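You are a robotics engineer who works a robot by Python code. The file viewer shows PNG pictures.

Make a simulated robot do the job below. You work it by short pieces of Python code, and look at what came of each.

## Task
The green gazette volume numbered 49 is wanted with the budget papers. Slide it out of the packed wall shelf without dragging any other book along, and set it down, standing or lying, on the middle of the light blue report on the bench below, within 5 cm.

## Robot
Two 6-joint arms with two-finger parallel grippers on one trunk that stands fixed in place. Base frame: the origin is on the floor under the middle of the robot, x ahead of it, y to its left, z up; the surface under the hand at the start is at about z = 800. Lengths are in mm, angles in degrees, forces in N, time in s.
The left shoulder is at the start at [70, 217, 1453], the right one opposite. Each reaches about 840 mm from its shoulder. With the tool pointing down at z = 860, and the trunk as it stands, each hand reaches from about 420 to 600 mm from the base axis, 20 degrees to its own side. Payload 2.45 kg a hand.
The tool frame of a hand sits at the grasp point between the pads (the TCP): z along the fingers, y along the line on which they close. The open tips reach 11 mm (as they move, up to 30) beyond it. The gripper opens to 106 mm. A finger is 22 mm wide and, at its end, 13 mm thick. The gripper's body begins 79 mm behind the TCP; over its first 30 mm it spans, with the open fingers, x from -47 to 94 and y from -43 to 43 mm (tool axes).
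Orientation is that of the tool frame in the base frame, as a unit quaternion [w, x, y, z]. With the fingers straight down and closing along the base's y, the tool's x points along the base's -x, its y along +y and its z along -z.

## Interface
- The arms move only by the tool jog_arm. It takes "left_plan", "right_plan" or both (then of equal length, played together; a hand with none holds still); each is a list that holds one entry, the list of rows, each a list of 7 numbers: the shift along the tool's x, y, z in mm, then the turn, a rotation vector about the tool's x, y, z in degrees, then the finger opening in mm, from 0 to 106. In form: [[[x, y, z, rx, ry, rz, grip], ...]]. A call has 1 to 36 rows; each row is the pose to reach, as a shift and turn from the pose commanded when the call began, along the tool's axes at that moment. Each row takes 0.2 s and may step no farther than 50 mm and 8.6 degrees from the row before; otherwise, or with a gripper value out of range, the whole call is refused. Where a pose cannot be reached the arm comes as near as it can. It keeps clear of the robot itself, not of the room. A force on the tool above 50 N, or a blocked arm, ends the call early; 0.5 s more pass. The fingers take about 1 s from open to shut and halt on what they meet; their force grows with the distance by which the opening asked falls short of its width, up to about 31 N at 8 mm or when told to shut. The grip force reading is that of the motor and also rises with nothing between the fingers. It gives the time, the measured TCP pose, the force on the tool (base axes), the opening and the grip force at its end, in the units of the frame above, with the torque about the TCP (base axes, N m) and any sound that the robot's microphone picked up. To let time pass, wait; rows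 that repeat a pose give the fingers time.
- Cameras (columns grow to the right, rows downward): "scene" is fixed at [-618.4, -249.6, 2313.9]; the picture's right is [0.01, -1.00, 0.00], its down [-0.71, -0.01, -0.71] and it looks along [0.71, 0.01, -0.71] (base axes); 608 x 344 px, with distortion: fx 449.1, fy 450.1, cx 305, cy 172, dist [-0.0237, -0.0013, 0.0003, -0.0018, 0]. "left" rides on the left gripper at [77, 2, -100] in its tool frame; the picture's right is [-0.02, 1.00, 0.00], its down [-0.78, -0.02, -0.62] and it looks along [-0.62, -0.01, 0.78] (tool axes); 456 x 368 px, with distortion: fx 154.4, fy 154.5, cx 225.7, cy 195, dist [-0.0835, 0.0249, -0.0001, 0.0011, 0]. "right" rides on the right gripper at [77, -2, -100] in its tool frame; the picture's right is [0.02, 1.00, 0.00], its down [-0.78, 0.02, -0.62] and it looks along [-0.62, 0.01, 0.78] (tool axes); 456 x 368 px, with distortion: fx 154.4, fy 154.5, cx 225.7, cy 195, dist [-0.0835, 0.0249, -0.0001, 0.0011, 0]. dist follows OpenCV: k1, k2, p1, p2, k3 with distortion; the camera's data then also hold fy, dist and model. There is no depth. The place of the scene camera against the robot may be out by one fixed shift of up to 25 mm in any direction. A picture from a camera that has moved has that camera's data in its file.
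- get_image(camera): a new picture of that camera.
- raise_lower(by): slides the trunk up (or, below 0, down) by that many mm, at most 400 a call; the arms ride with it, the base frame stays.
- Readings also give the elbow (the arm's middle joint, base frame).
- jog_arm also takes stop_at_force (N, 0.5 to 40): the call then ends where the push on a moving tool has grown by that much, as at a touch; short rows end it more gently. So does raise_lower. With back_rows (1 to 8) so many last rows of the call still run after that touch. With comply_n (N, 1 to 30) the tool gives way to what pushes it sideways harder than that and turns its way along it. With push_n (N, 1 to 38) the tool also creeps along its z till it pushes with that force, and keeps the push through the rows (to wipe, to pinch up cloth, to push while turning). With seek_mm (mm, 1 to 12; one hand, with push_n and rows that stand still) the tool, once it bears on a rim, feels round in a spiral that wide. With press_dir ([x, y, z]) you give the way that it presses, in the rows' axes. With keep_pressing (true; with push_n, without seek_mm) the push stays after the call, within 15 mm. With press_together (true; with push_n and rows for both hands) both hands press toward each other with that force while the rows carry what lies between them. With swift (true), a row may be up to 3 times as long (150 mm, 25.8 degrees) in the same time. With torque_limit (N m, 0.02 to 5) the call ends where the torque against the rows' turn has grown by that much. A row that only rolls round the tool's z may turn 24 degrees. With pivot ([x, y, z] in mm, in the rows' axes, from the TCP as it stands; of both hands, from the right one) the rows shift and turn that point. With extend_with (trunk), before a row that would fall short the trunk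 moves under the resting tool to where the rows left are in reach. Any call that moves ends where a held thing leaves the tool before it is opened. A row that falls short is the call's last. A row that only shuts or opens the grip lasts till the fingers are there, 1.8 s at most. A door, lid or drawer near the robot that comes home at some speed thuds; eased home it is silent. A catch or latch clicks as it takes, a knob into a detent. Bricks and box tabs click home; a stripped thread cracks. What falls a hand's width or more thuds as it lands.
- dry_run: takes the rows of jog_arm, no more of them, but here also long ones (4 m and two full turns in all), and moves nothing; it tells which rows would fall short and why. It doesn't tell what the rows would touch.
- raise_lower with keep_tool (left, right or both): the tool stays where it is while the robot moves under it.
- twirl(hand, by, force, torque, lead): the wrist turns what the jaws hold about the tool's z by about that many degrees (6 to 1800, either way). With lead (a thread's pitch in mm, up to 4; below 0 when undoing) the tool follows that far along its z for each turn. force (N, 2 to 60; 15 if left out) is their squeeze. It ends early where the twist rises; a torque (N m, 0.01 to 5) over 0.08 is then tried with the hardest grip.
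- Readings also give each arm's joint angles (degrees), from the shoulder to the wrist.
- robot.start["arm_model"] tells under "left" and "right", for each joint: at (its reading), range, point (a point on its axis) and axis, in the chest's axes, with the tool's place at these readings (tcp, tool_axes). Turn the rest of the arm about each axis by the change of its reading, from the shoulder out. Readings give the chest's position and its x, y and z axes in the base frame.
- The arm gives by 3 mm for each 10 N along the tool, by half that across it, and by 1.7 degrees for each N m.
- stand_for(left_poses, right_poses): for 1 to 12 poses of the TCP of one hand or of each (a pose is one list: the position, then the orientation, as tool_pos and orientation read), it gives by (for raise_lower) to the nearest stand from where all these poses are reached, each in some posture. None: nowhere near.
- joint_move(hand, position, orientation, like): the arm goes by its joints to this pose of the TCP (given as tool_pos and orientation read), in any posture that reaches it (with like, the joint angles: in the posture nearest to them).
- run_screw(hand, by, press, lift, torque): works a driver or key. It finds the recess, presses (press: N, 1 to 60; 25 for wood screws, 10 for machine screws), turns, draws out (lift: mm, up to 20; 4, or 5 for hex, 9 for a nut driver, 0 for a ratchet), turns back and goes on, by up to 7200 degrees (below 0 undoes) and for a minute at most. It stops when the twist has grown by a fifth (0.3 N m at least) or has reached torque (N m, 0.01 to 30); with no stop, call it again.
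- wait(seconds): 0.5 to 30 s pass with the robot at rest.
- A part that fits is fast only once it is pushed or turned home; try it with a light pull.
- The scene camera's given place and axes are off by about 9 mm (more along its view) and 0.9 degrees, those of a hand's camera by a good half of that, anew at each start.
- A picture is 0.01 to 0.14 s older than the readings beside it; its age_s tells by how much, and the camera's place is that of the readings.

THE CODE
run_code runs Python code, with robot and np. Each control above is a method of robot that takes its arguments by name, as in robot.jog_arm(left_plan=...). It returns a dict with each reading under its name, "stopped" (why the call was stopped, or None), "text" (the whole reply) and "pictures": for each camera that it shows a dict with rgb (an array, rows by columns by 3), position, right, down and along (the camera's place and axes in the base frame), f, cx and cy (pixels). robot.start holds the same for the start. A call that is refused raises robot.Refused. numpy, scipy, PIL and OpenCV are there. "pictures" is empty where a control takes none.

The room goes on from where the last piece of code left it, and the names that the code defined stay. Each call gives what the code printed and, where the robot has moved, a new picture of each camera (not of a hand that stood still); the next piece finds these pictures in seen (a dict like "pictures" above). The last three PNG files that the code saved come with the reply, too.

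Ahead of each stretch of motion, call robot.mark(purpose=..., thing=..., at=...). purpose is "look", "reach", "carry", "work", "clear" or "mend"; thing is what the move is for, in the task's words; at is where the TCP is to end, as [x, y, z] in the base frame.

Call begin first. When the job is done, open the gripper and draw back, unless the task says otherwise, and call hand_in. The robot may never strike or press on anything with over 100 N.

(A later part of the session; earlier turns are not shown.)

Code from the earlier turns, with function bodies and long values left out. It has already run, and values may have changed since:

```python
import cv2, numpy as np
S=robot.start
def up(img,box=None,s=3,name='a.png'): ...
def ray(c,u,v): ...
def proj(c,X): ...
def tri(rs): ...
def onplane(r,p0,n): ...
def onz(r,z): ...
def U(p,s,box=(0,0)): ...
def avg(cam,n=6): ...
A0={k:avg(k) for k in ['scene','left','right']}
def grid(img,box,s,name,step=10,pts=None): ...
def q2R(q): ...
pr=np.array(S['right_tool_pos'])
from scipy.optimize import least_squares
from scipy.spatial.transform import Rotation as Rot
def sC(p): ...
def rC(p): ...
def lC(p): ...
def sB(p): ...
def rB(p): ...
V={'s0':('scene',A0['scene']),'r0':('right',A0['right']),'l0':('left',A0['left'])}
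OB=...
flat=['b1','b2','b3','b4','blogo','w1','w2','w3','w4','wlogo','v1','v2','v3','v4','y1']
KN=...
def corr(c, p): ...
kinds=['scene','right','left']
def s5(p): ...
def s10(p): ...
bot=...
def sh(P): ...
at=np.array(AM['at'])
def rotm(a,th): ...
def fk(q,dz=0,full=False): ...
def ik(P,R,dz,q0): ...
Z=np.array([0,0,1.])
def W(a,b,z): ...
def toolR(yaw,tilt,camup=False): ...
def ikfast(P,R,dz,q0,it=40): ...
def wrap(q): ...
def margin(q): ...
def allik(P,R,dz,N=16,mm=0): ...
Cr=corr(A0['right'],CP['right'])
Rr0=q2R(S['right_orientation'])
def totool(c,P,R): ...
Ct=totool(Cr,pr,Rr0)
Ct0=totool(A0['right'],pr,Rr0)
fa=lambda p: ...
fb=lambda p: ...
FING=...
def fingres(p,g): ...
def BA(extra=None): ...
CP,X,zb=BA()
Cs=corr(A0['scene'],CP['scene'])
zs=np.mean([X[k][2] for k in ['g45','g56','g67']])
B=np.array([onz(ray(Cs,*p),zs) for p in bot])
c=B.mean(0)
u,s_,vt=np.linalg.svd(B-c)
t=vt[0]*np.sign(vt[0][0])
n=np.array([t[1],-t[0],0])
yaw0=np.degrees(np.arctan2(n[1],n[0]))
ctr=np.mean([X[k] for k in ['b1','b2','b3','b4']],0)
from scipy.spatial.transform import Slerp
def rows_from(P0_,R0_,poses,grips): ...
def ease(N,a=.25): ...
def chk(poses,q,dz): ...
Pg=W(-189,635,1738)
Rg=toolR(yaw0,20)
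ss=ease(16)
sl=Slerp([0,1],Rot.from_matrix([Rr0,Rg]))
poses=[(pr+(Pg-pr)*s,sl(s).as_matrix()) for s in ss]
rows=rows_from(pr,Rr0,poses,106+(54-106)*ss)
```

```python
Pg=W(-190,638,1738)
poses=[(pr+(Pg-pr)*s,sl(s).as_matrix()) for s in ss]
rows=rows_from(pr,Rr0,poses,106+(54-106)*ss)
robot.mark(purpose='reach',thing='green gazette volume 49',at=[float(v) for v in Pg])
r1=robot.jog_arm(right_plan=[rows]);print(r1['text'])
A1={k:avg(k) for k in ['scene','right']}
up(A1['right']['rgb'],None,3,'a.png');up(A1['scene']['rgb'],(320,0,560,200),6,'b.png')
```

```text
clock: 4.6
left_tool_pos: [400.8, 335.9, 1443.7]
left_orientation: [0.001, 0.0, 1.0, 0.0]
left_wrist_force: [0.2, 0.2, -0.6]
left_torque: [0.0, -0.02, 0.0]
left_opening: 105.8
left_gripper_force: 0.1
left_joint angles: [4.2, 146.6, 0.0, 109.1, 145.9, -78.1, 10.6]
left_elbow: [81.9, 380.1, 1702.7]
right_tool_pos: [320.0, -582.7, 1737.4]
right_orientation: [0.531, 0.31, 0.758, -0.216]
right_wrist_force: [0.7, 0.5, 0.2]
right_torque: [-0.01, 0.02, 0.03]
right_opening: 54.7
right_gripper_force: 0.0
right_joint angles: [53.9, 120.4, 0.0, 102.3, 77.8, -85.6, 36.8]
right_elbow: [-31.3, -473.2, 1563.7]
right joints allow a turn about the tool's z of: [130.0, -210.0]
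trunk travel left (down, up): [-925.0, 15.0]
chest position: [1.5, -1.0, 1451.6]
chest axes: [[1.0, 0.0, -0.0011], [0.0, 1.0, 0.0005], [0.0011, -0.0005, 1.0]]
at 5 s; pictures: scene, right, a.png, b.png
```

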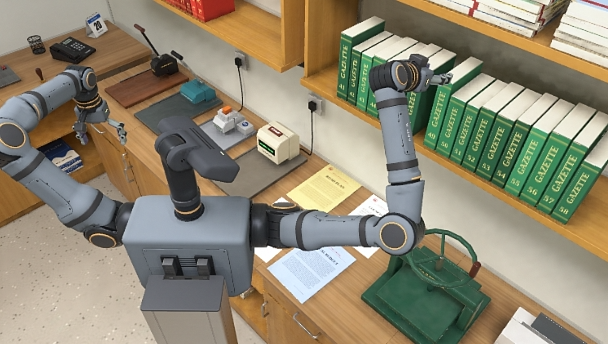

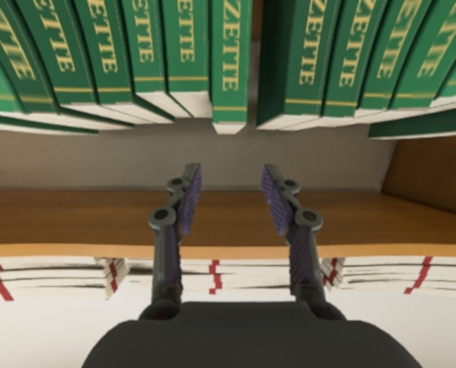

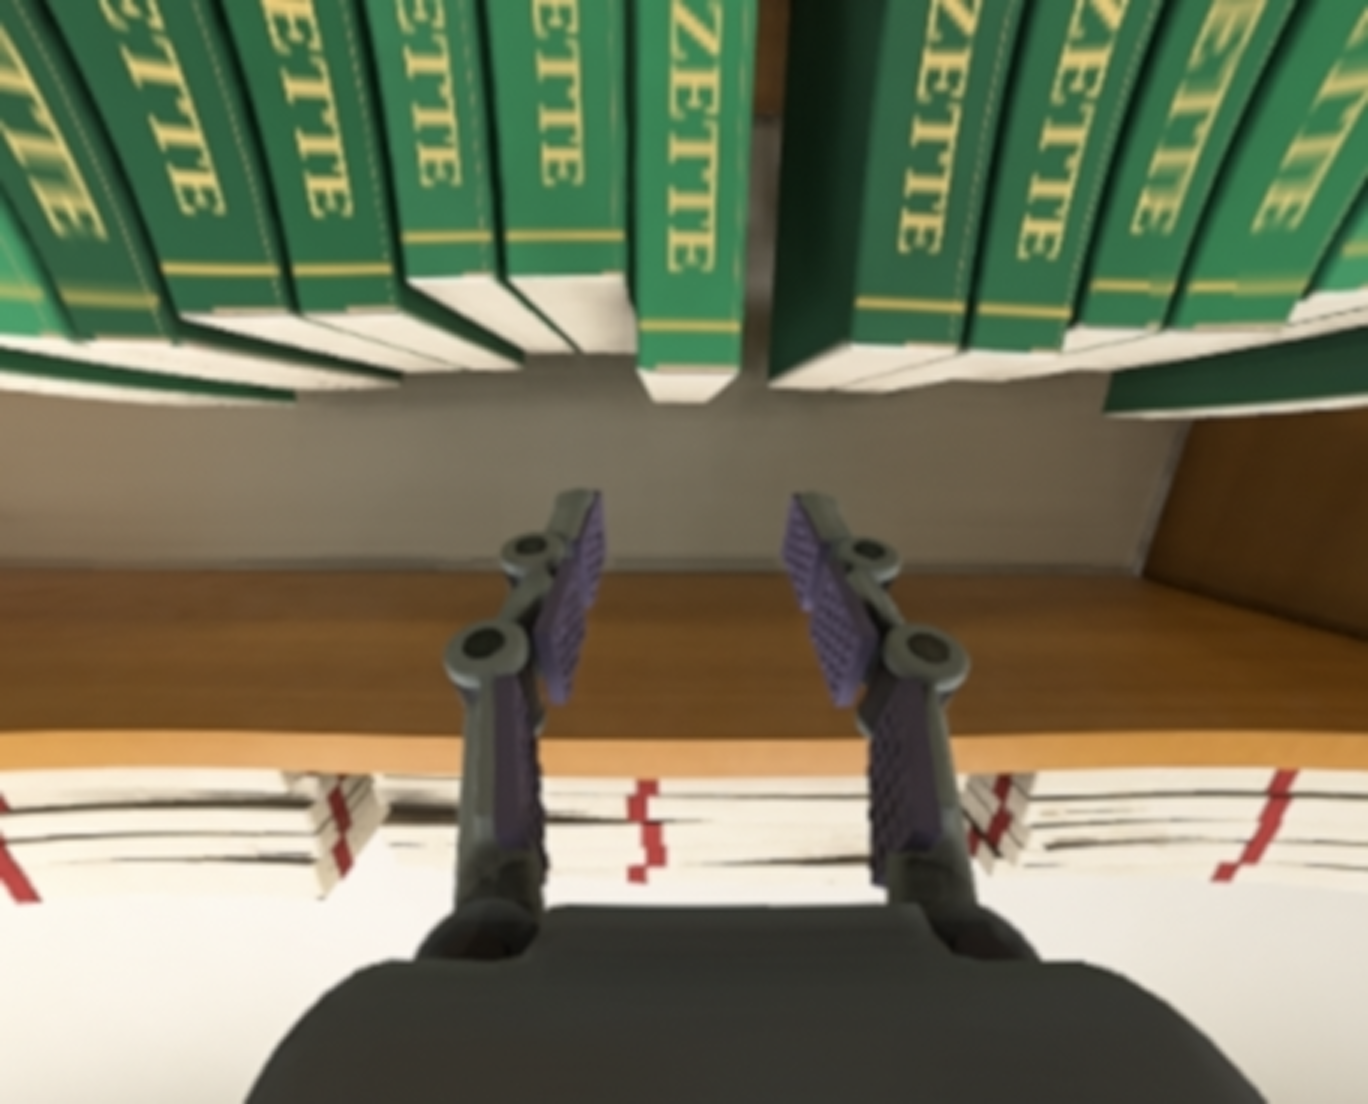

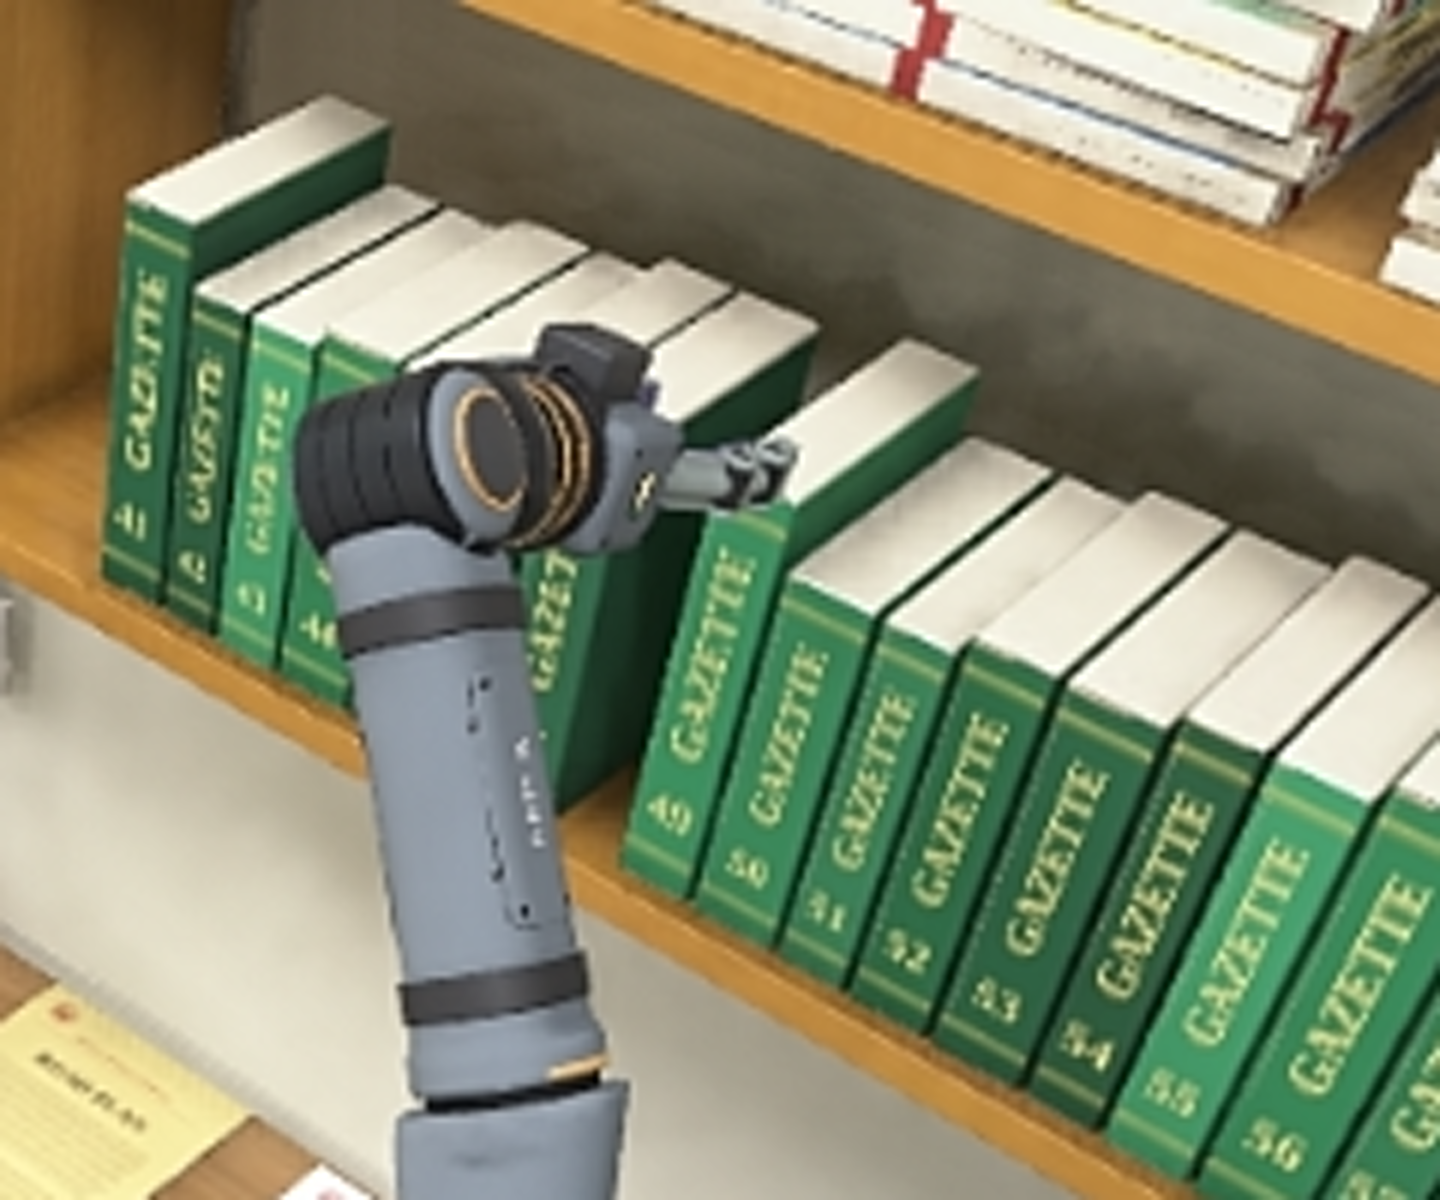

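```python
robot.mark(purpose='reach',thing='green gazette volume 49',at=[320.0,-582.7,1677.4])
r2=robot.raise_lower(by=-60);print(r2['text'])
A2={k:avg(k) for k in ['scene','right']}
grid(A1['right']['rgb'],(120,60,340,150),7,'a.png');grid(A2['right']['rgb'],(120,100,340,260),7,'b.png');up(A2['right']['rgb'],None,3,'c.png')
```

```text
clock: 6.0
left_tool_pos: [401.5, 338.7, 1383.8]
left_orientation: [0.001, 0.0, 1.0, 0.0]
left_wrist_force: [0.4, 0.6, -0.7]
left_torque: [-0.01, -0.02, 0.02]
left_opening: 105.8
left_gripper_force: 0.0
left_joint angles: [4.2, 146.6, 0.0, 109.0, 145.9, -78.2, 10.5]
left_elbow: [81.3, 379.4, 1643.3]
right_tool_pos: [316.5, -581.9, 1678.4]
right_orientation: [0.531, 0.31, 0.758, -0.216]
right_wrist_force: [-1.0, 0.0, 0.1]
right_torque: [0.03, 0.0, 0.03]
right_opening: 54.7
right_gripper_force: 0.0
right_joint angles: [53.8, 120.7, 0.0, 102.3, 78.0, -85.5, 36.8]
right_elbow: [-36.2, -474.3, 1506.8]
trunk travel left (down, up): [-865.0, 75.0]
chest position: [1.6, -0.2, 1393.2]
chest axes: [[1.0, 0.0, -0.0005], [0.0, 1.0, 0.0001], [0.0005, -0.0001, 1.0]]
at 6 s; pictures: scene, right, left, a.png, b.png, c.png
```

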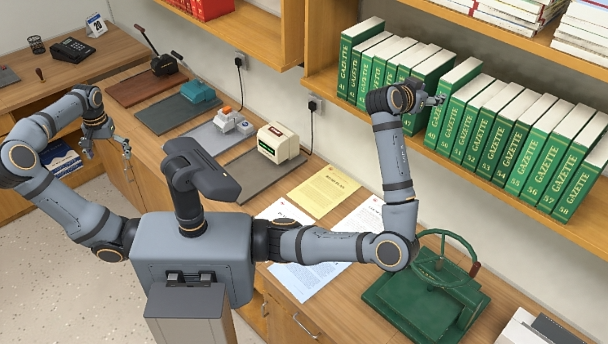

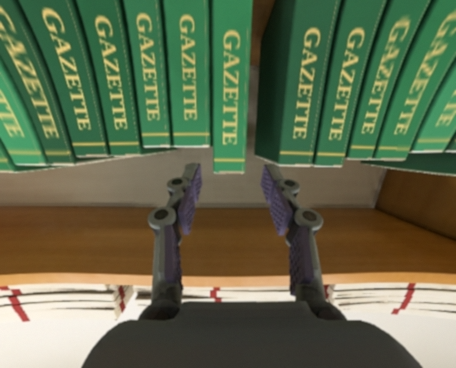

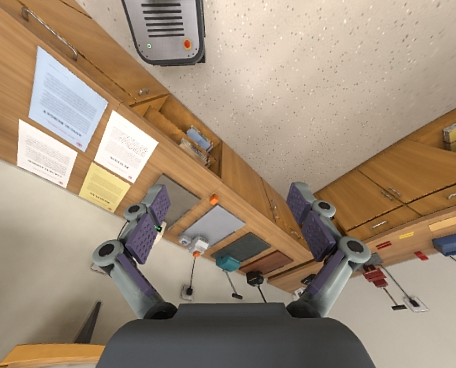

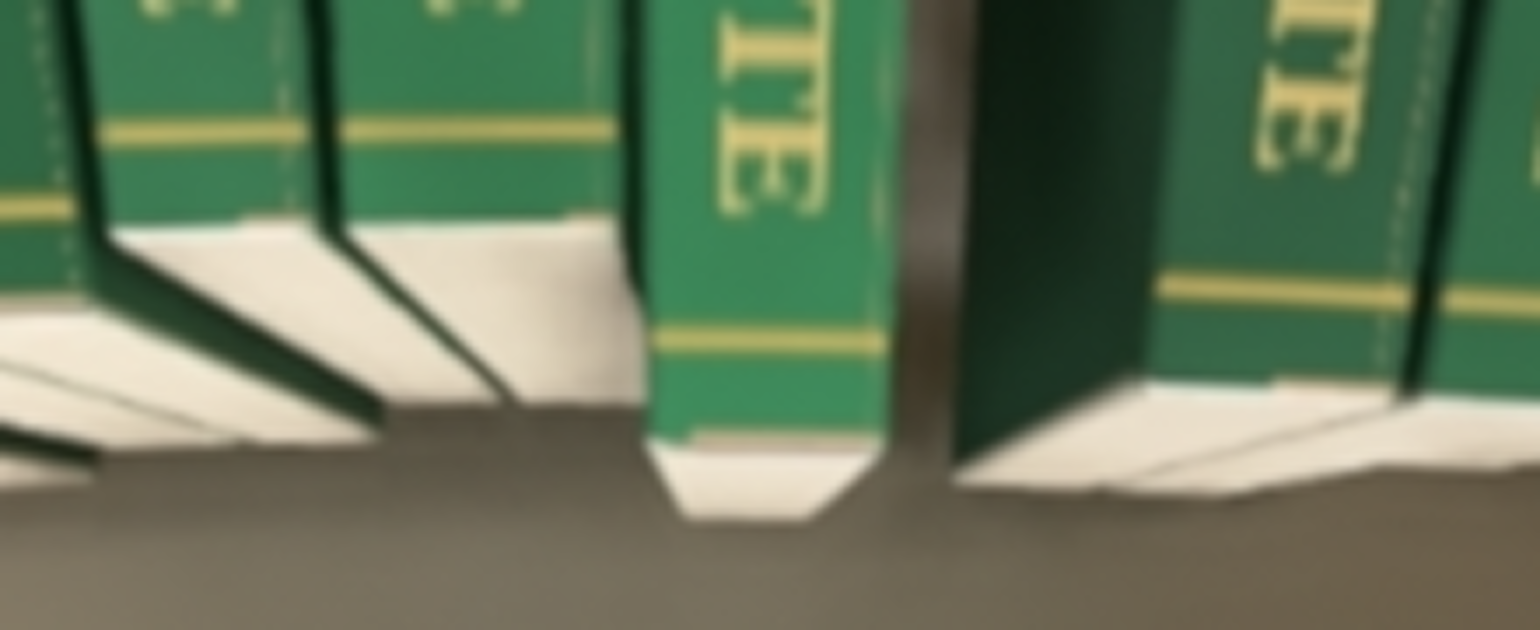

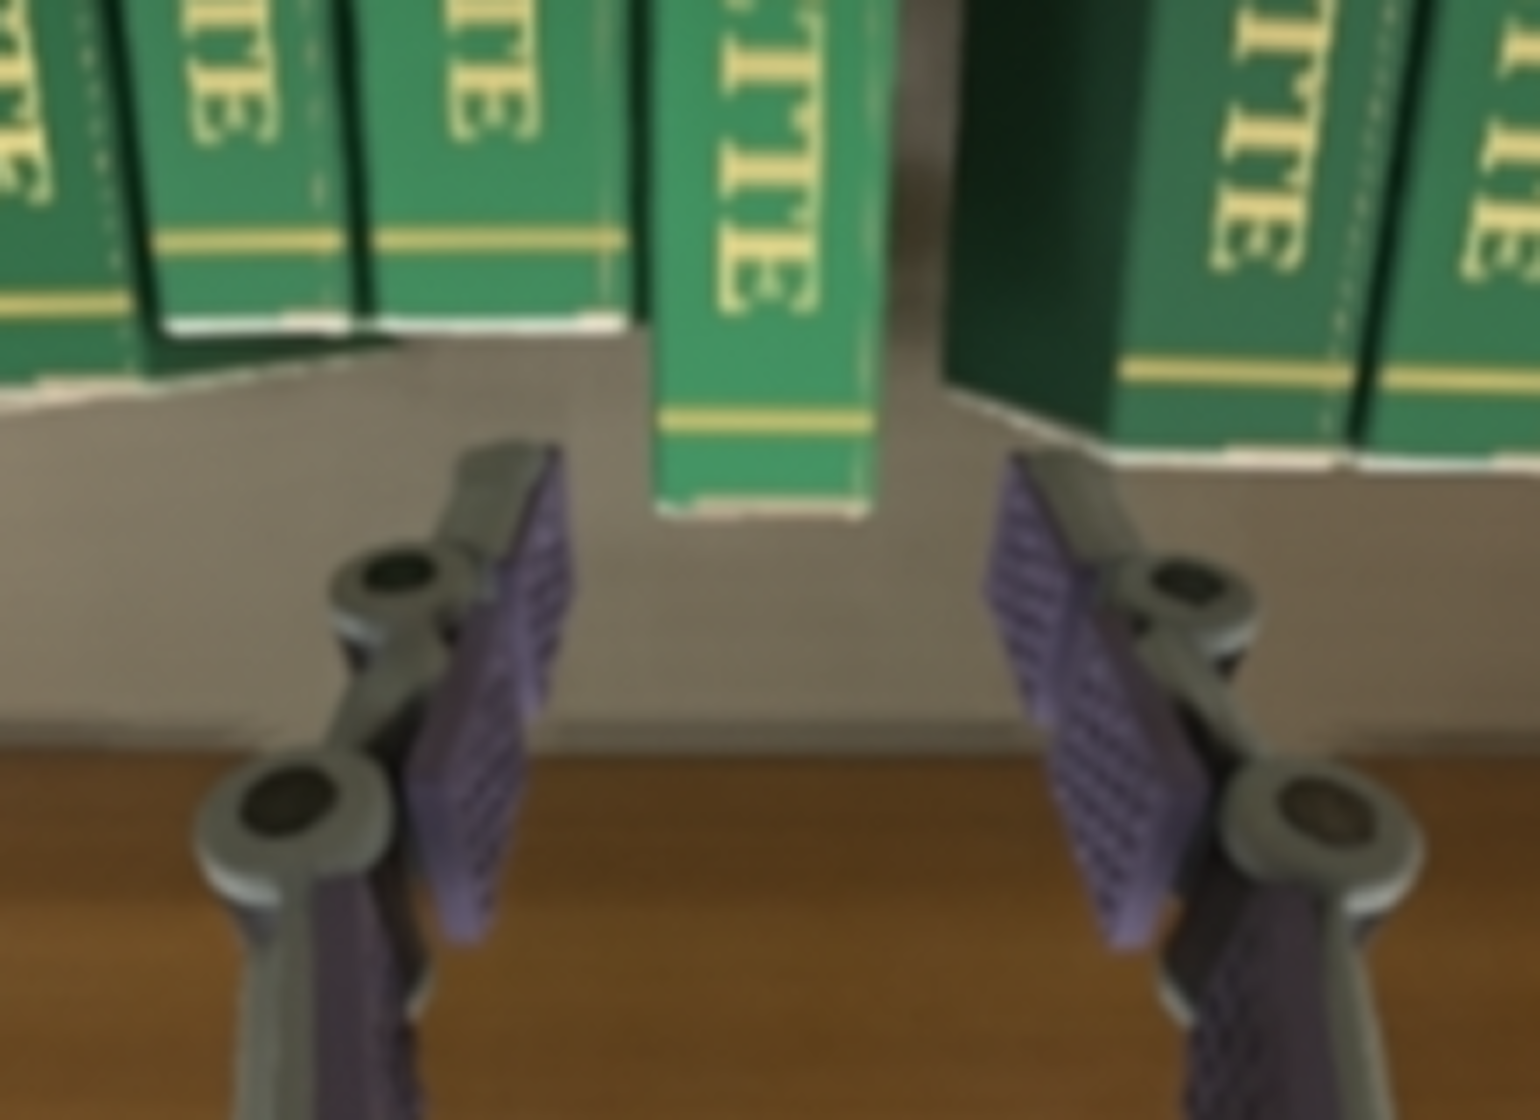

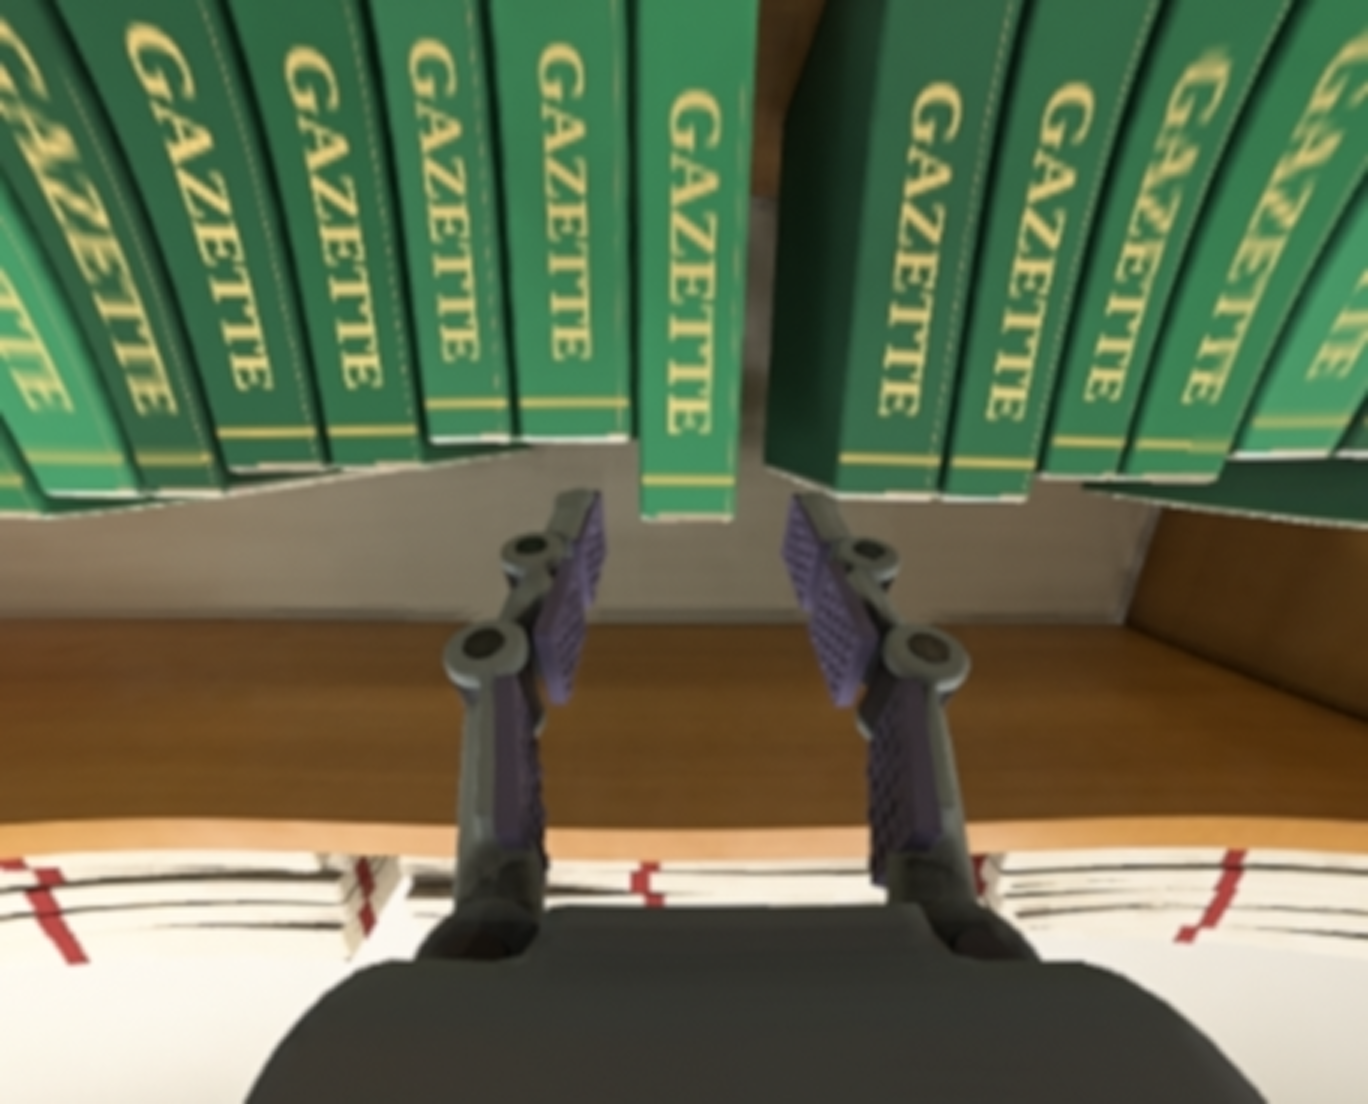

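```python
V['r1']=('right',A1['right']);V['r2']=('right',A2['right'])
a1=lambda p:U(p,7,(120,60));a2=lambda p:U(p,7,(120,100))
new={'t49R':((622,440),(648,447),(655,516)),'t49L':((500,385),(886,451),(872,519)),'k49R':((932,215),(686,519),None),'k49L':((812,165),(808,520),None),
't50L':((617,560),(615,228),(627,331)),'t50R':((760,625),(345,233),(376,333)),'t47R':((355,352),(1143,388),(1108,462)),'k47R':((665,145),(953,484),(943,388)),
'bd49R':((610,495),(652,338),(657,419)),'bd49L':((490,440),(886,343),(874,421)),'bd50L':((603,603),(617,129),(628,239)),'bd50R':((745,668),(338,131),(372,240)),'bd47R':((340,403),(1157,284),(1120,367)),'bd47L':((210,343),(1412,298),(1355,376))}
for k,(a,b,c_) in new.items():
    OB[k]={'s0':s10(a),'r1':a1(b)}
    if c_: OB[k]['r2']=a2(c_)
def ex(X): return [(X['k49R'][2]-X['t49R'][2])/.7,(X['k49L'][2]-X['t49L'][2])/.7,(X['k47R'][2]-X['t47R'][2])/.7,(X['t49L'][2]-X['t49R'][2])/.5]
CP,X,zb=BA(ex)
for k in list(new)+['g45','g56','g67']: print(k,sh(X[k]))
print('cmd',Pg,sh(Pg),'r1',sh(r1['right_tool_pos']),'r2',sh(r2['right_tool_pos']))
for r_,A in [(r1,A1),(r2,A2)]:
    Rq=q2R(r_['right_orientation']);print(totool(A['right'],np.array(r_['right_tool_pos']),Rq)['position'],np.degrees(Rot.from_matrix(Rg.T@Rq).as_rotvec()))
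Ct=corr(Ct0,CP['right'])
for nm,a,b in [('tipnear',(556,446),(1012,455)),('tipfar',(577,590),(983,590)),('mbacknear',(440,795),(1165,810)),('mbackfar',(485,942),(1112,948)),('kn1',(398,572),(1188,580)),('kn2',(288,800),(1325,812))]:
    sx=-10 if 'far' in nm else 10
    print(nm,onplane(ray(Ct,*a2(a)),[sx,0,0],[1,0,0]),onplane(ray(Ct,*a2(b)),[sx,0,0],[1,0,0]))
for p in [(520,680),(527,845),(905,685),(912,848)]: print('prox',onplane(ray(Ct,*U(p,3)),[10,0,0],[1,0,0]))
ctr=np.mean([X[k] for k in ['b1','b2','b3','b4']],0);print(ctr,[np.linalg.norm(X[a]-X[b]) for a,b in [('b1','b2'),('b2','b3')]])
```

```text
rms 0.6650318070748709 zb 794.1923913519724 fing [  9.3 -17.1 -24.5 -48.8   9.9]
{'scene': [1.53, -6.47, -26.68, 0.2, 1.37, -0.03], 'right': [-4.34, 3.62, 10.05, 0.35, -0.72, 0.39], 'left': [0.19, -1.26, -0.21, 0.26, -0.09, 0.51]}
t49R [-215.   716.  1682.2]
t49L [-175.8  716.7 1682.3]
k49R [-217.4  880.  1682.5]
k49L [-179.5  880.1 1682.5]
t50L [-220.2  716.1 1649.3]
t50R [-263.9  716.5 1649.5]
t47R [-132.8  717.9 1671.3]
k47R [-134.5  880.1 1670.9]
bd49R [-214.5  718.1 1664.9]
bd49L [-176.1  719.1 1665. ]
bd50L [-219.9  718.6 1634.1]
bd50R [-264.   717.8 1634.2]
bd47R [-131.7  719.2 1654.9]
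bd47L [ -88.5  718.9 1655.4]
g45 [  -0.6  722.1 1448.7]
g56 [ -39.6  724.2 1445.7]
g67 [ -83.6  722.9 1445.7]
cmd [ 322.2 -582.5 1738. ] [-190.  638. 1738.] r1 [-191.7  636.5 1737.4] r2 [-193.6  633.5 1678.4]
[  77.2   -3.2 -101.5] [-0.1  0.   0.1]
[  76.8   -0.9 -100.8] [-0.1  0.   0.1]
tipnear [ 10.  -27.9  26.9] [10.  27.5 25.6]
tipfar [-10.  -26.8  25.2] [-10.   26.9  26. ]
mbacknear [ 10.  -28.5 -33.1] [ 10.   28.  -34.2]
mbackfar [-10.  -28.2 -31.8] [-10.   28.9 -32.1]
kn1 [ 10.  -40.   -1.4] [10.  40.4 -1.6]
kn2 [ 10.  -40.4 -33.9] [ 10.   40.8 -34.4]
prox [ 10.  -31.3 -42.5]
prox [ 10.  -23.5 -69. ]
prox [ 10.   33.2 -43.1]
prox [ 10.   24.4 -69.3]
[ 398.1 -312.1  794.7] [np.float64(212.9815714493332), np.float64(299.8333017263747)]
at 6 s; pictures: none, as the robot has not moved
```

```python
def BA2(extra=None):
    names=list(OB);hv=[v for v in V if V[v][0]!='scene'];m=24+6*len(hv)
    X0=np.array([X[n_] if n_ in X else tri([ray(V[v][1],*uv) for v,uv in OB[n_].items()])[0] for n_ in names])
    def cams(x):
        cp={k:x[6*i:6*i+6] for i,k in enumerate(kinds)}
        C={v:corr(V[v][1],cp[V[v][0]]) for v in V}
        for i,v in enumerate(hv): C[v]=corr(C[v],x[24+6*i:30+6*i])
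        return cp,C
    def res(x):
        cp,C=cams(x);zb=x[18];Xx=x[m:].reshape(-1,3);r=[]
        for v in V:
            idx=[i for i,n_ in enumerate(names) if v in OB[n_]]
            if idx: r+=list(((proj(C[v],Xx[idx])-np.array([OB[names[i]][v] for i in idx]))/0.45).ravel())
        for i,n_ in enumerate(names):
            if n_ in flat: r.append((Xx[i,2]-zb)/1.5)
        for v,P,uv,sg in KN: r+=list((proj(C[v],P)[0]-uv)/sg)
        r+=list(cp['scene']/[15,15,17,.6,.6,.6])
        for k in kinds[1:]: r+=list(cp[k]/[3,3,5,.4,.4,.4])
        r+=list((x[24:m].reshape(-1,6)/[1.5,1.5,1.5,.15,.15,.15]).ravel())
        r+=fingres(cp['right'],x[19:24])
        if extra: r+=list(extra(dict(zip(names,Xx))))
        return np.array(r)
    o=least_squares(res,np.r_[np.zeros(18),800,11,-14,-21,-48,11,np.zeros(m-24),X0.ravel()],loss='soft_l1')
    x=o.x;cp,C=cams(x)
    print('rms',np.sqrt(np.mean(o.fun**2)),'zb',x[18],'fing',x[19:24]);print({k:np.round(v,2).tolist() for k,v in cp.items()});print(hv,np.round(x[24:m].reshape(-1,6),2).tolist())
    return cp,dict(zip(names,x[m:].reshape(-1,3))),x[18],C
CP,X,zb,CC=BA2(ex)
Ct=corr(Ct0,CP['right'])
def toolpose(C):
    M=np.stack([C[k] for k in ['right','down','along']],1);Mt=np.stack([Ct[k] for k in ['right','down','along']],1)
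    R=M@Mt.T;return C['position']-R@Ct['position'],R
for v in ['r0','r1','r2']:
    P_,R_=toolpose(CC[v]);print(v,sh(P_),np.degrees(Rot.from_matrix(Rg.T@R_).as_rotvec()))
P2,R2=toolpose(CC['r2'])
for k in list(new)[:8]+['g56','g67']: print(k,sh(X[k]),sh(X[k])-sh(P2))
ctr=np.mean([X[k] for k in ['b1','b2','b3','b4']],0);print(ctr,[np.linalg.norm(X[a]-X[b]) for a,b in [('b1','b2'),('b2','b3')]])
Cs=CC['s0']
B=np.array([onz(ray(Cs,*p),X['g67'][2]) for p in bot]);print(np.array([sh(b) for b in B]))
```

```text
rms 0.5073865196673056 zb 795.8373976983296 fing [ 10.1 -16.1 -23.5 -47.7   9.8]
{'scene': [14.33, -4.01, -22.43, 0.31, 0.87, -0.22], 'right': [-5.69, 2.93, 11.03, 0.29, -0.12, 0.09], 'left': [0.09, -2.02, -1.05, 0.32, 0.14, 0.18]}
['r0', 'l0', 'r1', 'r2'] [[-0.57, 0.64, -0.01, -0.04, -0.07, -0.01], [0.02, -0.44, -0.09, 0.04, 0.02, 0.02], [0.58, -0.29, -0.7, 0.06, 0.1, -0.0], [-0.68, -0.47, -0.48, -0.04, -0.02, 0.01]]
r0 [  39.8  525.5 1445.4] [-27.   66.2 -38.7]
r1 [-193.4  633.7 1739.3] [-0.   0.1 -0.1]
r2 [-194.3  631.7 1680.5] [ 0. -0.  0.]
t49R [-214.6  716.  1681.5] [-20.2  84.3   1. ]
t49L [-175.3  716.5 1681.4] [19.  84.8  0.9]
k49R [-215.1  879.4 1681.7] [-20.8 247.7   1.2]
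k49L [-177.3  879.4 1681.5] [ 17.  247.7   1. ]
t50L [-219.7  716.  1648.9] [-25.4  84.3 -31.7]
t50R [-263.3  716.5 1649.5] [-69.   84.8 -31.1]
t47R [-132.6  717.7 1670. ] [ 61.7  86.  -10.5]
k47R [-133.   879.4 1669.7] [ 61.4 247.7 -10.9]
g56 [ -37.6  724.9 1444.8] [ 156.7   93.2 -235.7]
g67 [ -81.4  724.  1444.7] [ 112.9   92.3 -235.8]
[ 399.6 -310.3  796.3] [np.float64(212.5221279449836), np.float64(298.8243061530669)]
[[   4.   726.4 1444.7]
 [ -36.2  726.5 1444.7]
 [ -80.7  725.  1444.7]
 [-128.8  725.9 1444.7]
 [-172.9  724.6 1444.7]
 [-210.6  725.5 1444.7]
 [-262.3  726.7 1444.7]
 [-303.9  726.6 1444.7]
 [-348.7  725.3 1444.7]
 [-396.2  728.2 1444.7]
 [-435.9  727.9 1444.7]
 [-481.8  726.8 1444.7]
 [-530.2  726.9 1444.7]
 [-569.6  727.4 1444.7]
 [-612.1  725.5 1444.7]]
at 6 s; pictures: none, as the robot has not moved
```

```python
Pc=Pg-60*Z;Rc=Rg.copy()   # commanded pose now
d=W(-0.5,152,-6)
ss=ease(12,.35)
poses=[(Pc+W(-0.5*s,152*s,-6*s**3),Rc) for s in ss]
rows=rows_from(Pc,Rc,poses,[54]*12)
print(robot.dry_run(right_plan=[rows])['text'])
robot.mark(purpose='reach',thing='green gazette volume 49',at=[float(v) for v in poses[-1][0]])
r3=robot.jog_arm(right_plan=[rows]);print(r3['text']);Pc=poses[-1][0];print(sh(Pc),sh(r3['right_tool_pos']))
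A3={k:avg(k) for k in ['scene','right']}
up(A3['right']['rgb'],None,3,'a.png');up(A3['scene']['rgb'],(380,20,520,170),9,'b.png')
```

```text
every row is in reach
clock: 8.7
left_tool_pos: [401.9, 335.6, 1383.3]
left_orientation: [0.001, 0.0, 1.0, 0.0]
left_wrist_force: [-0.7, -0.3, -0.5]
left_torque: [-0.02, 0.01, 0.03]
left_opening: 105.8
left_gripper_force: 0.1
left_joint angles: [4.3, 146.6, 0.0, 109.2, 145.9, -78.2, 10.6]
left_elbow: [81.2, 379.5, 1643.7]
right_tool_pos: [427.6, -689.2, 1671.1]
right_orientation: [0.531, 0.31, 0.759, -0.215]
right_wrist_force: [0.1, -0.3, -0.1]
right_torque: [-0.02, -0.02, 0.0]
right_opening: 54.7
right_gripper_force: 0.0
right_joint angles: [23.7, 126.2, 0.0, 75.3, 86.1, -59.4, 30.2]
right_elbow: [25.0, -458.3, 1567.3]
right joints allow a turn about the tool's z of: [140.0, -200.0]
trunk travel left (down, up): [-865.0, 75.0]
chest position: [3.0, -1.0, 1392.5]
chest axes: [[1.0, 0.0, -0.0017], [0.0, 1.0, 0.0008], [0.0017, -0.0008, 1.0]]
[-190.5  790.  1672. ] [-192.3  787.9 1671.1]
at 9 s; pictures: scene, right, a.png, b.png
```

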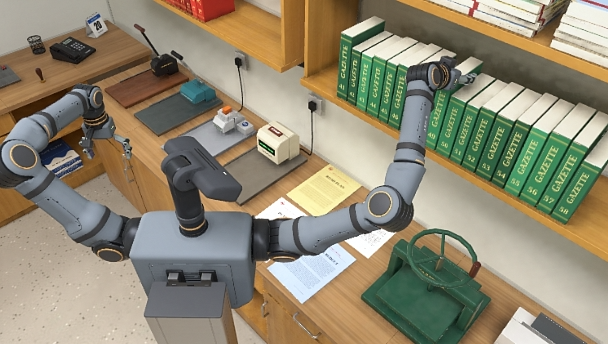

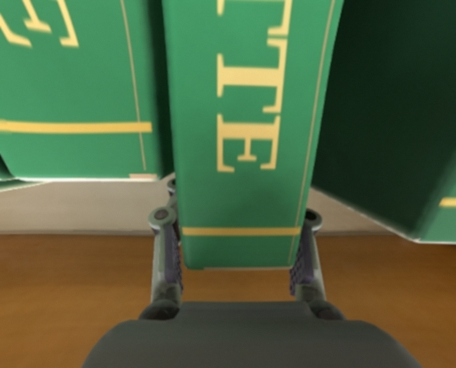

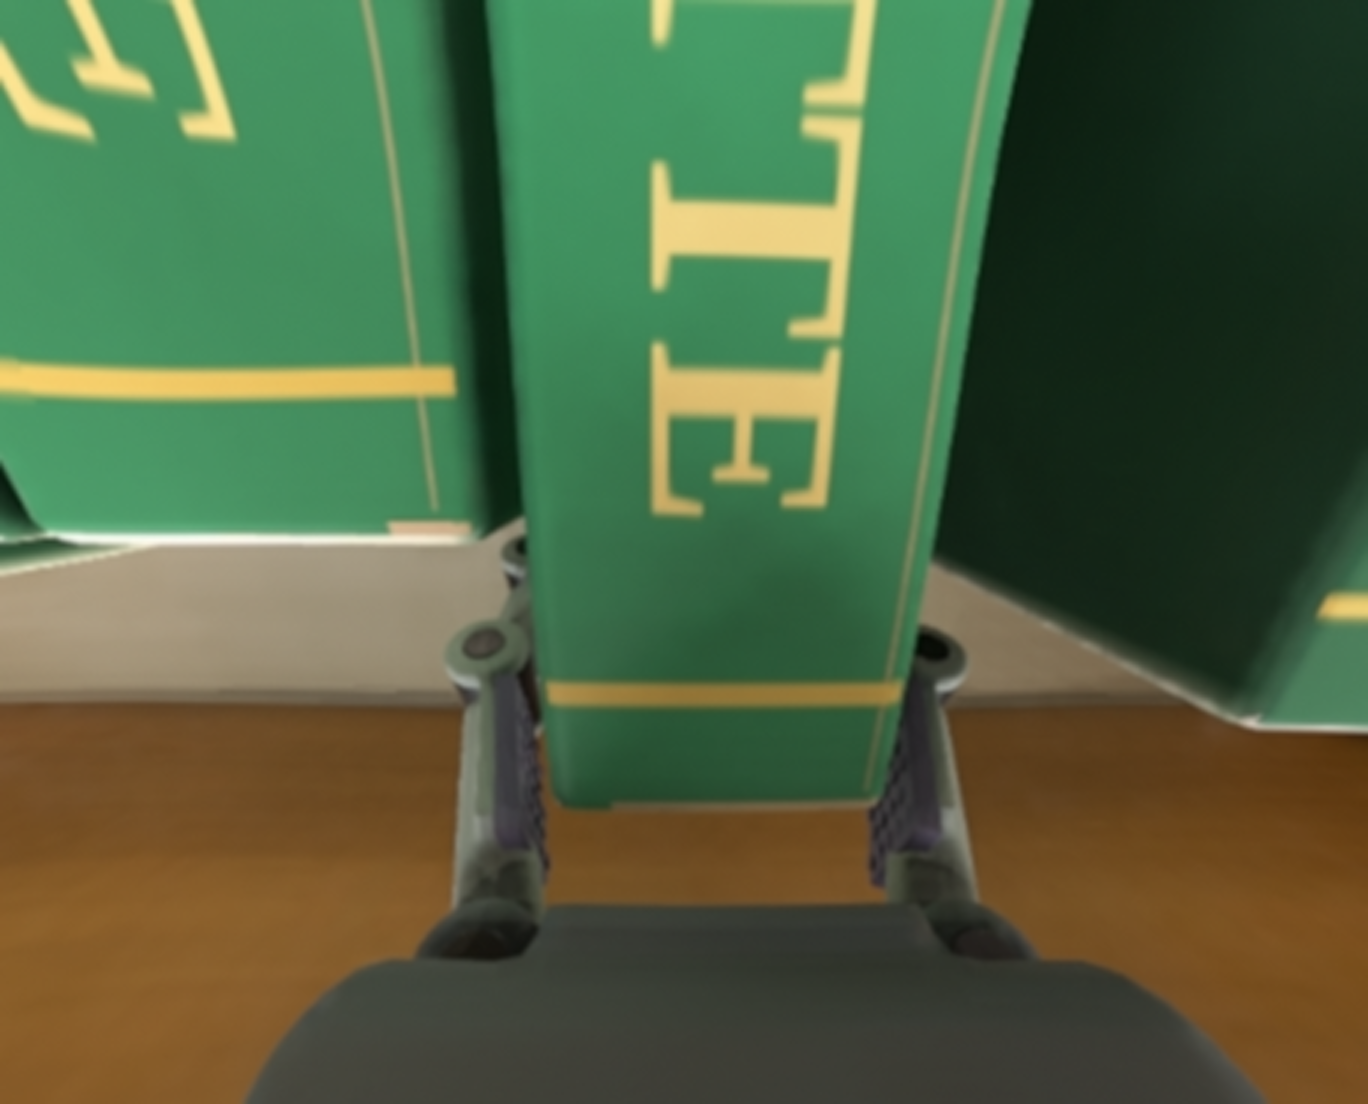

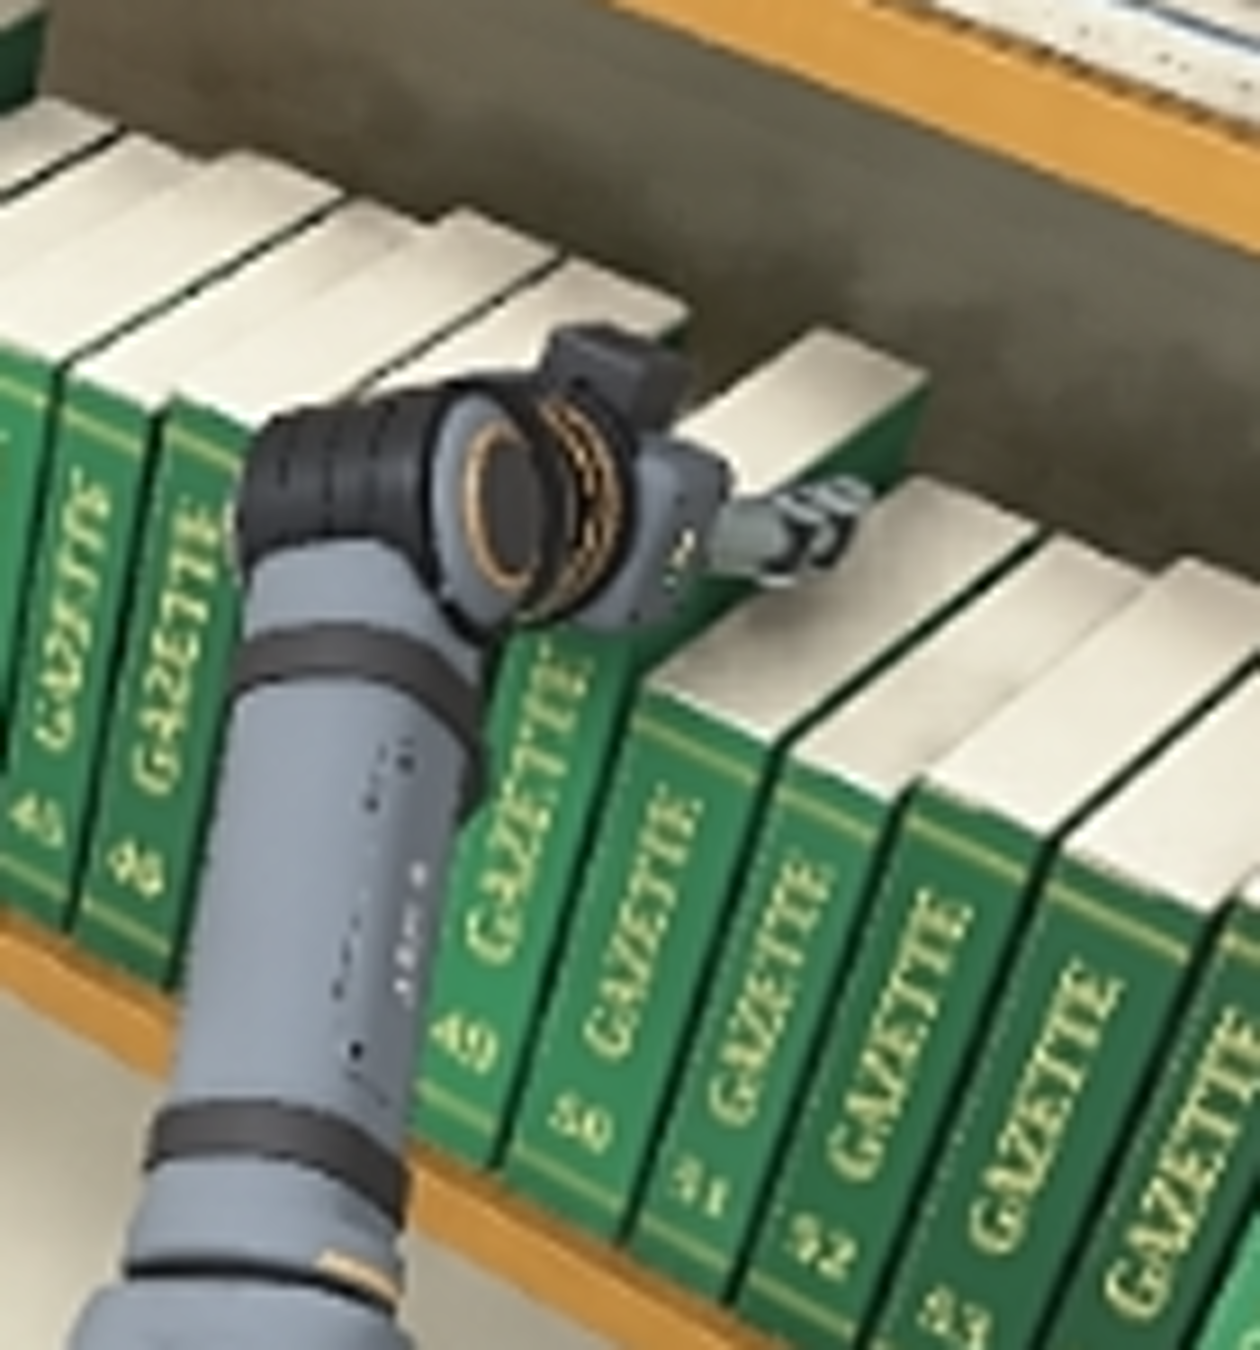

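```python
def rel(uv,nn):
    o,d=ray(Ct,*uv);o=Rc@o;d=Rc@d
    return sh(onplane((o,d),nn*n,n))
for nn in [-72,-68,-64,-60]:
    print(nn,[rel(U(p,3),nn) for p in [(550,808),(885,805),(480,543),(1250,728)]])
# whole plan, checked in the model and by dry run
def spline(keys,N,a=.2):
    from scipy.interpolate import PchipInterpolator
    K=np.array(keys,float);L=np.r_[0,np.cumsum(np.sqrt((np.diff(K[:,:3],axis=0)**2).sum(1)+(4*np.diff(K[:,3]))**2))];f=PchipInterpolator(L/L[-1],K)
    return f(ease(N,a))
for yw in [0,10,15,20]:
    h=np.array([np.cos(np.radians(yw)),np.sin(np.radians(yw)),0]);P=ctr-14*h
    out=[]
    for z in range(1580,1700,15):
        q,e=ikfast(np.r_[P[:2],z],toolR(yw,20),-60,[53.7,136.2,0,127.4,119.8,-49.9,33.3],80);out.append((z,round(margin(q)) if e<1 else None))
    print(yw,sh(P),out)
```

```text
-72 [array([-19. , -72. ,   3.1]), array([ 16.4, -72. ,   2.6]), array([-22.8, -72. , -25.2]), array([ 54. , -72. ,  -6.8])]
-68 [array([-20.3, -68. ,   7. ]), array([ 18.8, -68. ,   6.4]), array([-24.5, -68. , -24.2]), array([ 60.4, -68. ,  -3.9])]
-64 [array([-21.7, -64. ,  10.9]), array([ 21.3, -64. ,  10.3]), array([-26.2, -64. , -23.3]), array([ 66.7, -64. ,  -1.1])]
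-60 [array([-23. , -60. ,  14.9]), array([ 23.7, -60. ,  14.2]), array([-28. , -60. , -22.4]), array([ 73.1, -60. ,   1.8])]
0 [ 48.7 492.5 796.3] [(1580, 10), (1595, 13), (1610, 16), (1625, 10), (1640, 5), (1655, 0), (1670, -3), (1685, -6)]
10 [ 47.1 494.4 796.3] [(1580, None), (1595, None), (1610, 19), (1625, 22), (1640, 18), (1655, 13), (1670, 8), (1685, 4)]
15 [ 46.4 495.4 796.3] [(1580, None), (1595, None), (1610, None), (1625, 24), (1640, 24), (1655, 18), (1670, 12), (1685, 8)]
20 [ 45.9 496.5 796.3] [(1580, None), (1595, None), (1610, None), (1625, 26), (1640, 29), (1655, 22), (1670, 16), (1685, 11)]
at 9 s; pictures: none, as the robot has not moved
```

```python
robot.mark(purpose='reach',thing='green gazette volume 49',at=[float(v) for v in Pc])
r4=robot.jog_arm(right_plan=[[[0,0,0,0,0,0,20]]]);print(r4['text'])
up(robot.get_image(camera='right')['pictures']['right']['rgb'],None,2,'a.png')
```

```text
clock: 9.9
left_tool_pos: [401.7, 335.5, 1383.4]
left_orientation: [0.001, 0.0, 1.0, 0.0]
left_wrist_force: [0.2, 0.0, 0.7]
left_mean force: [0.18, -0.23, 0.05]
left_torque: [-0.03, 0.04, 0.03]
left_opening: 105.8
left_gripper_force: 0.1
left_joint angles: [4.2, 146.6, 0.0, 109.1, 145.9, -78.1, 10.6]
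left_elbow: [81.9, 378.0, 1642.9]
right_tool_pos: [427.7, -688.4, 1672.0]
right_orientation: [0.531, 0.311, 0.758, -0.215]
right_wrist_force: [-0.9, -0.5, 1.2]
right_mean force: [-0.34, -0.38, 0.49]
right_torque: [0.01, 0.01, -0.01]
right_opening: 40.9
right_gripper_force: 31.0
right_joint angles: [23.7, 126.1, 0.0, 75.3, 86.1, -59.4, 30.2]
right_elbow: [25.4, -455.3, 1565.2]
right joints allow a turn about the tool's z of: [140.0, -200.0]
trunk travel left (down, up): [-865.0, 75.0]
chest position: [2.5, -1.0, 1392.5]
chest axes: [[1.0, 0.0, -0.0014], [0.0, 1.0, 0.0008], [0.0014, -0.0008, 1.0]]
at 10 s; pictures: scene, right, a.png
```

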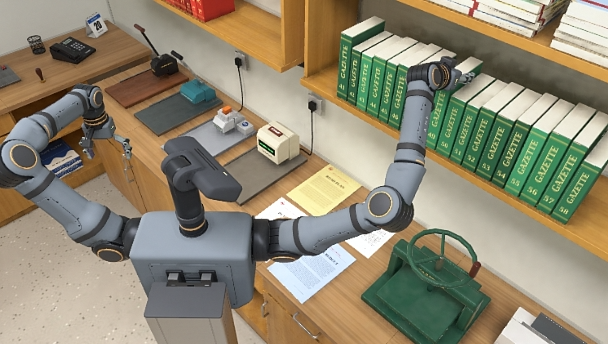

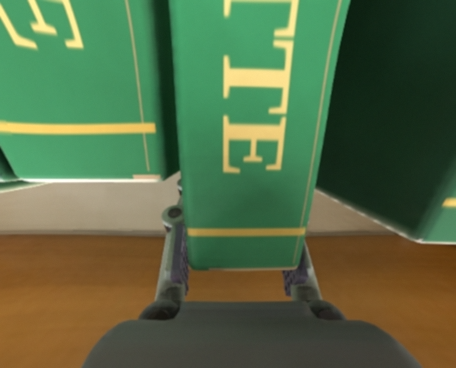

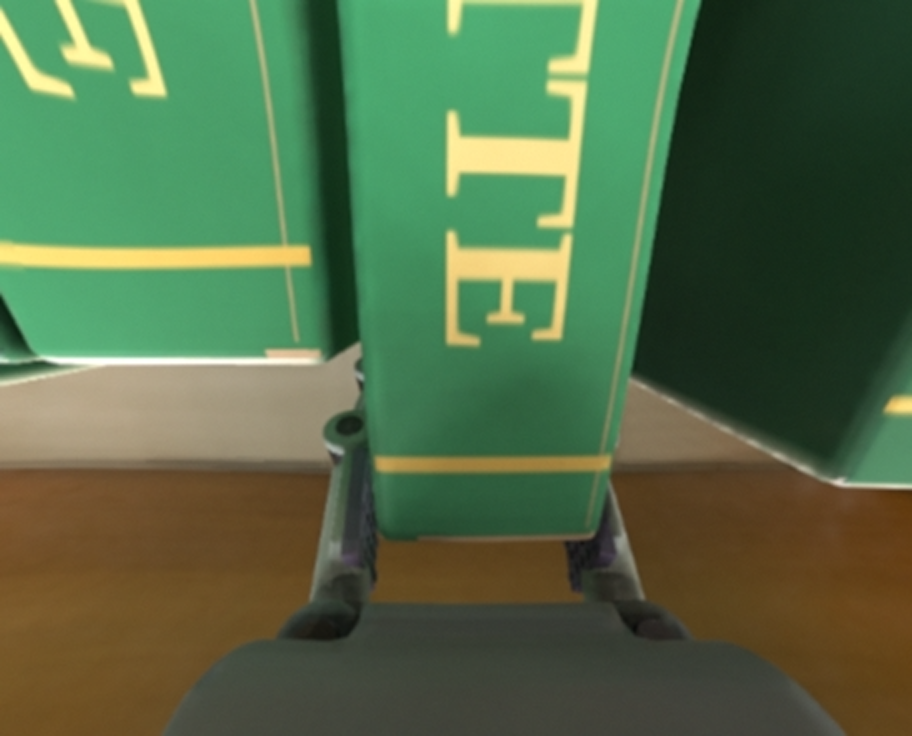

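```python
Pgrasp=Pc.copy()
seq=[(0.3,-1,2.5),(0.8,-5,4.5),(1.4,-13,5),(2,-24,5),(2,-36,5),(2,-48,5),(2,-58,5),(2,-65,5)]
poses=[(Pc+W(*s),Rc) for s in seq]
rows=rows_from(Pc,Rc,poses,[20]*len(seq))
robot.mark(purpose='work',thing='green gazette volume 49',at=[float(v) for v in poses[-1][0]])
r5=robot.jog_arm(right_plan=[rows]);print(r5['text']);Pc=poses[-1][0];print(sh(Pc),sh(r5['right_tool_pos']))
A5={k:avg(k) for k in ['scene','right']}
up(A5['right']['rgb'],None,2,'a.png');up(A5['scene']['rgb'],(370,30,510,180),8,'b.png')
```

```text
clock: 12.9
left_tool_pos: [402.2, 335.7, 1384.2]
left_orientation: [0.0, 0.0, 1.0, 0.001]
left_wrist_force: [0.2, -0.2, -0.5]
left_torque: [0.01, -0.01, 0.0]
left_opening: 105.8
left_gripper_force: 0.0
left_joint angles: [4.4, 146.5, 0.0, 109.2, 145.8, -78.2, 10.7]
left_elbow: [82.6, 381.8, 1641.1]
right_tool_pos: [382.9, -641.4, 1677.8]
right_orientation: [0.532, 0.311, 0.758, -0.216]
right_wrist_force: [0.5, -0.2, -9.7]
right_torque: [0.05, 0.08, 0.03]
right_opening: 40.9
right_gripper_force: 31.0
right_joint angles: [38.4, 123.0, 0.0, 89.0, 79.4, -71.3, 34.5]
right_elbow: [-9.2, -469.8, 1536.4]
right joints allow a turn about the tool's z of: [130.0, -200.0]
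trunk travel left (down, up): [-865.0, 75.0]
chest position: [2.8, -2.0, 1393.0]
chest axes: [[1.0, 0.0, -0.0023], [0.0, 1.0, 0.002], [0.0023, -0.002, 1.0]]
[-188.5  725.  1677. ] [-189.5  722.6 1677.8]
at 13 s; pictures: scene, right, a.png, b.png
```

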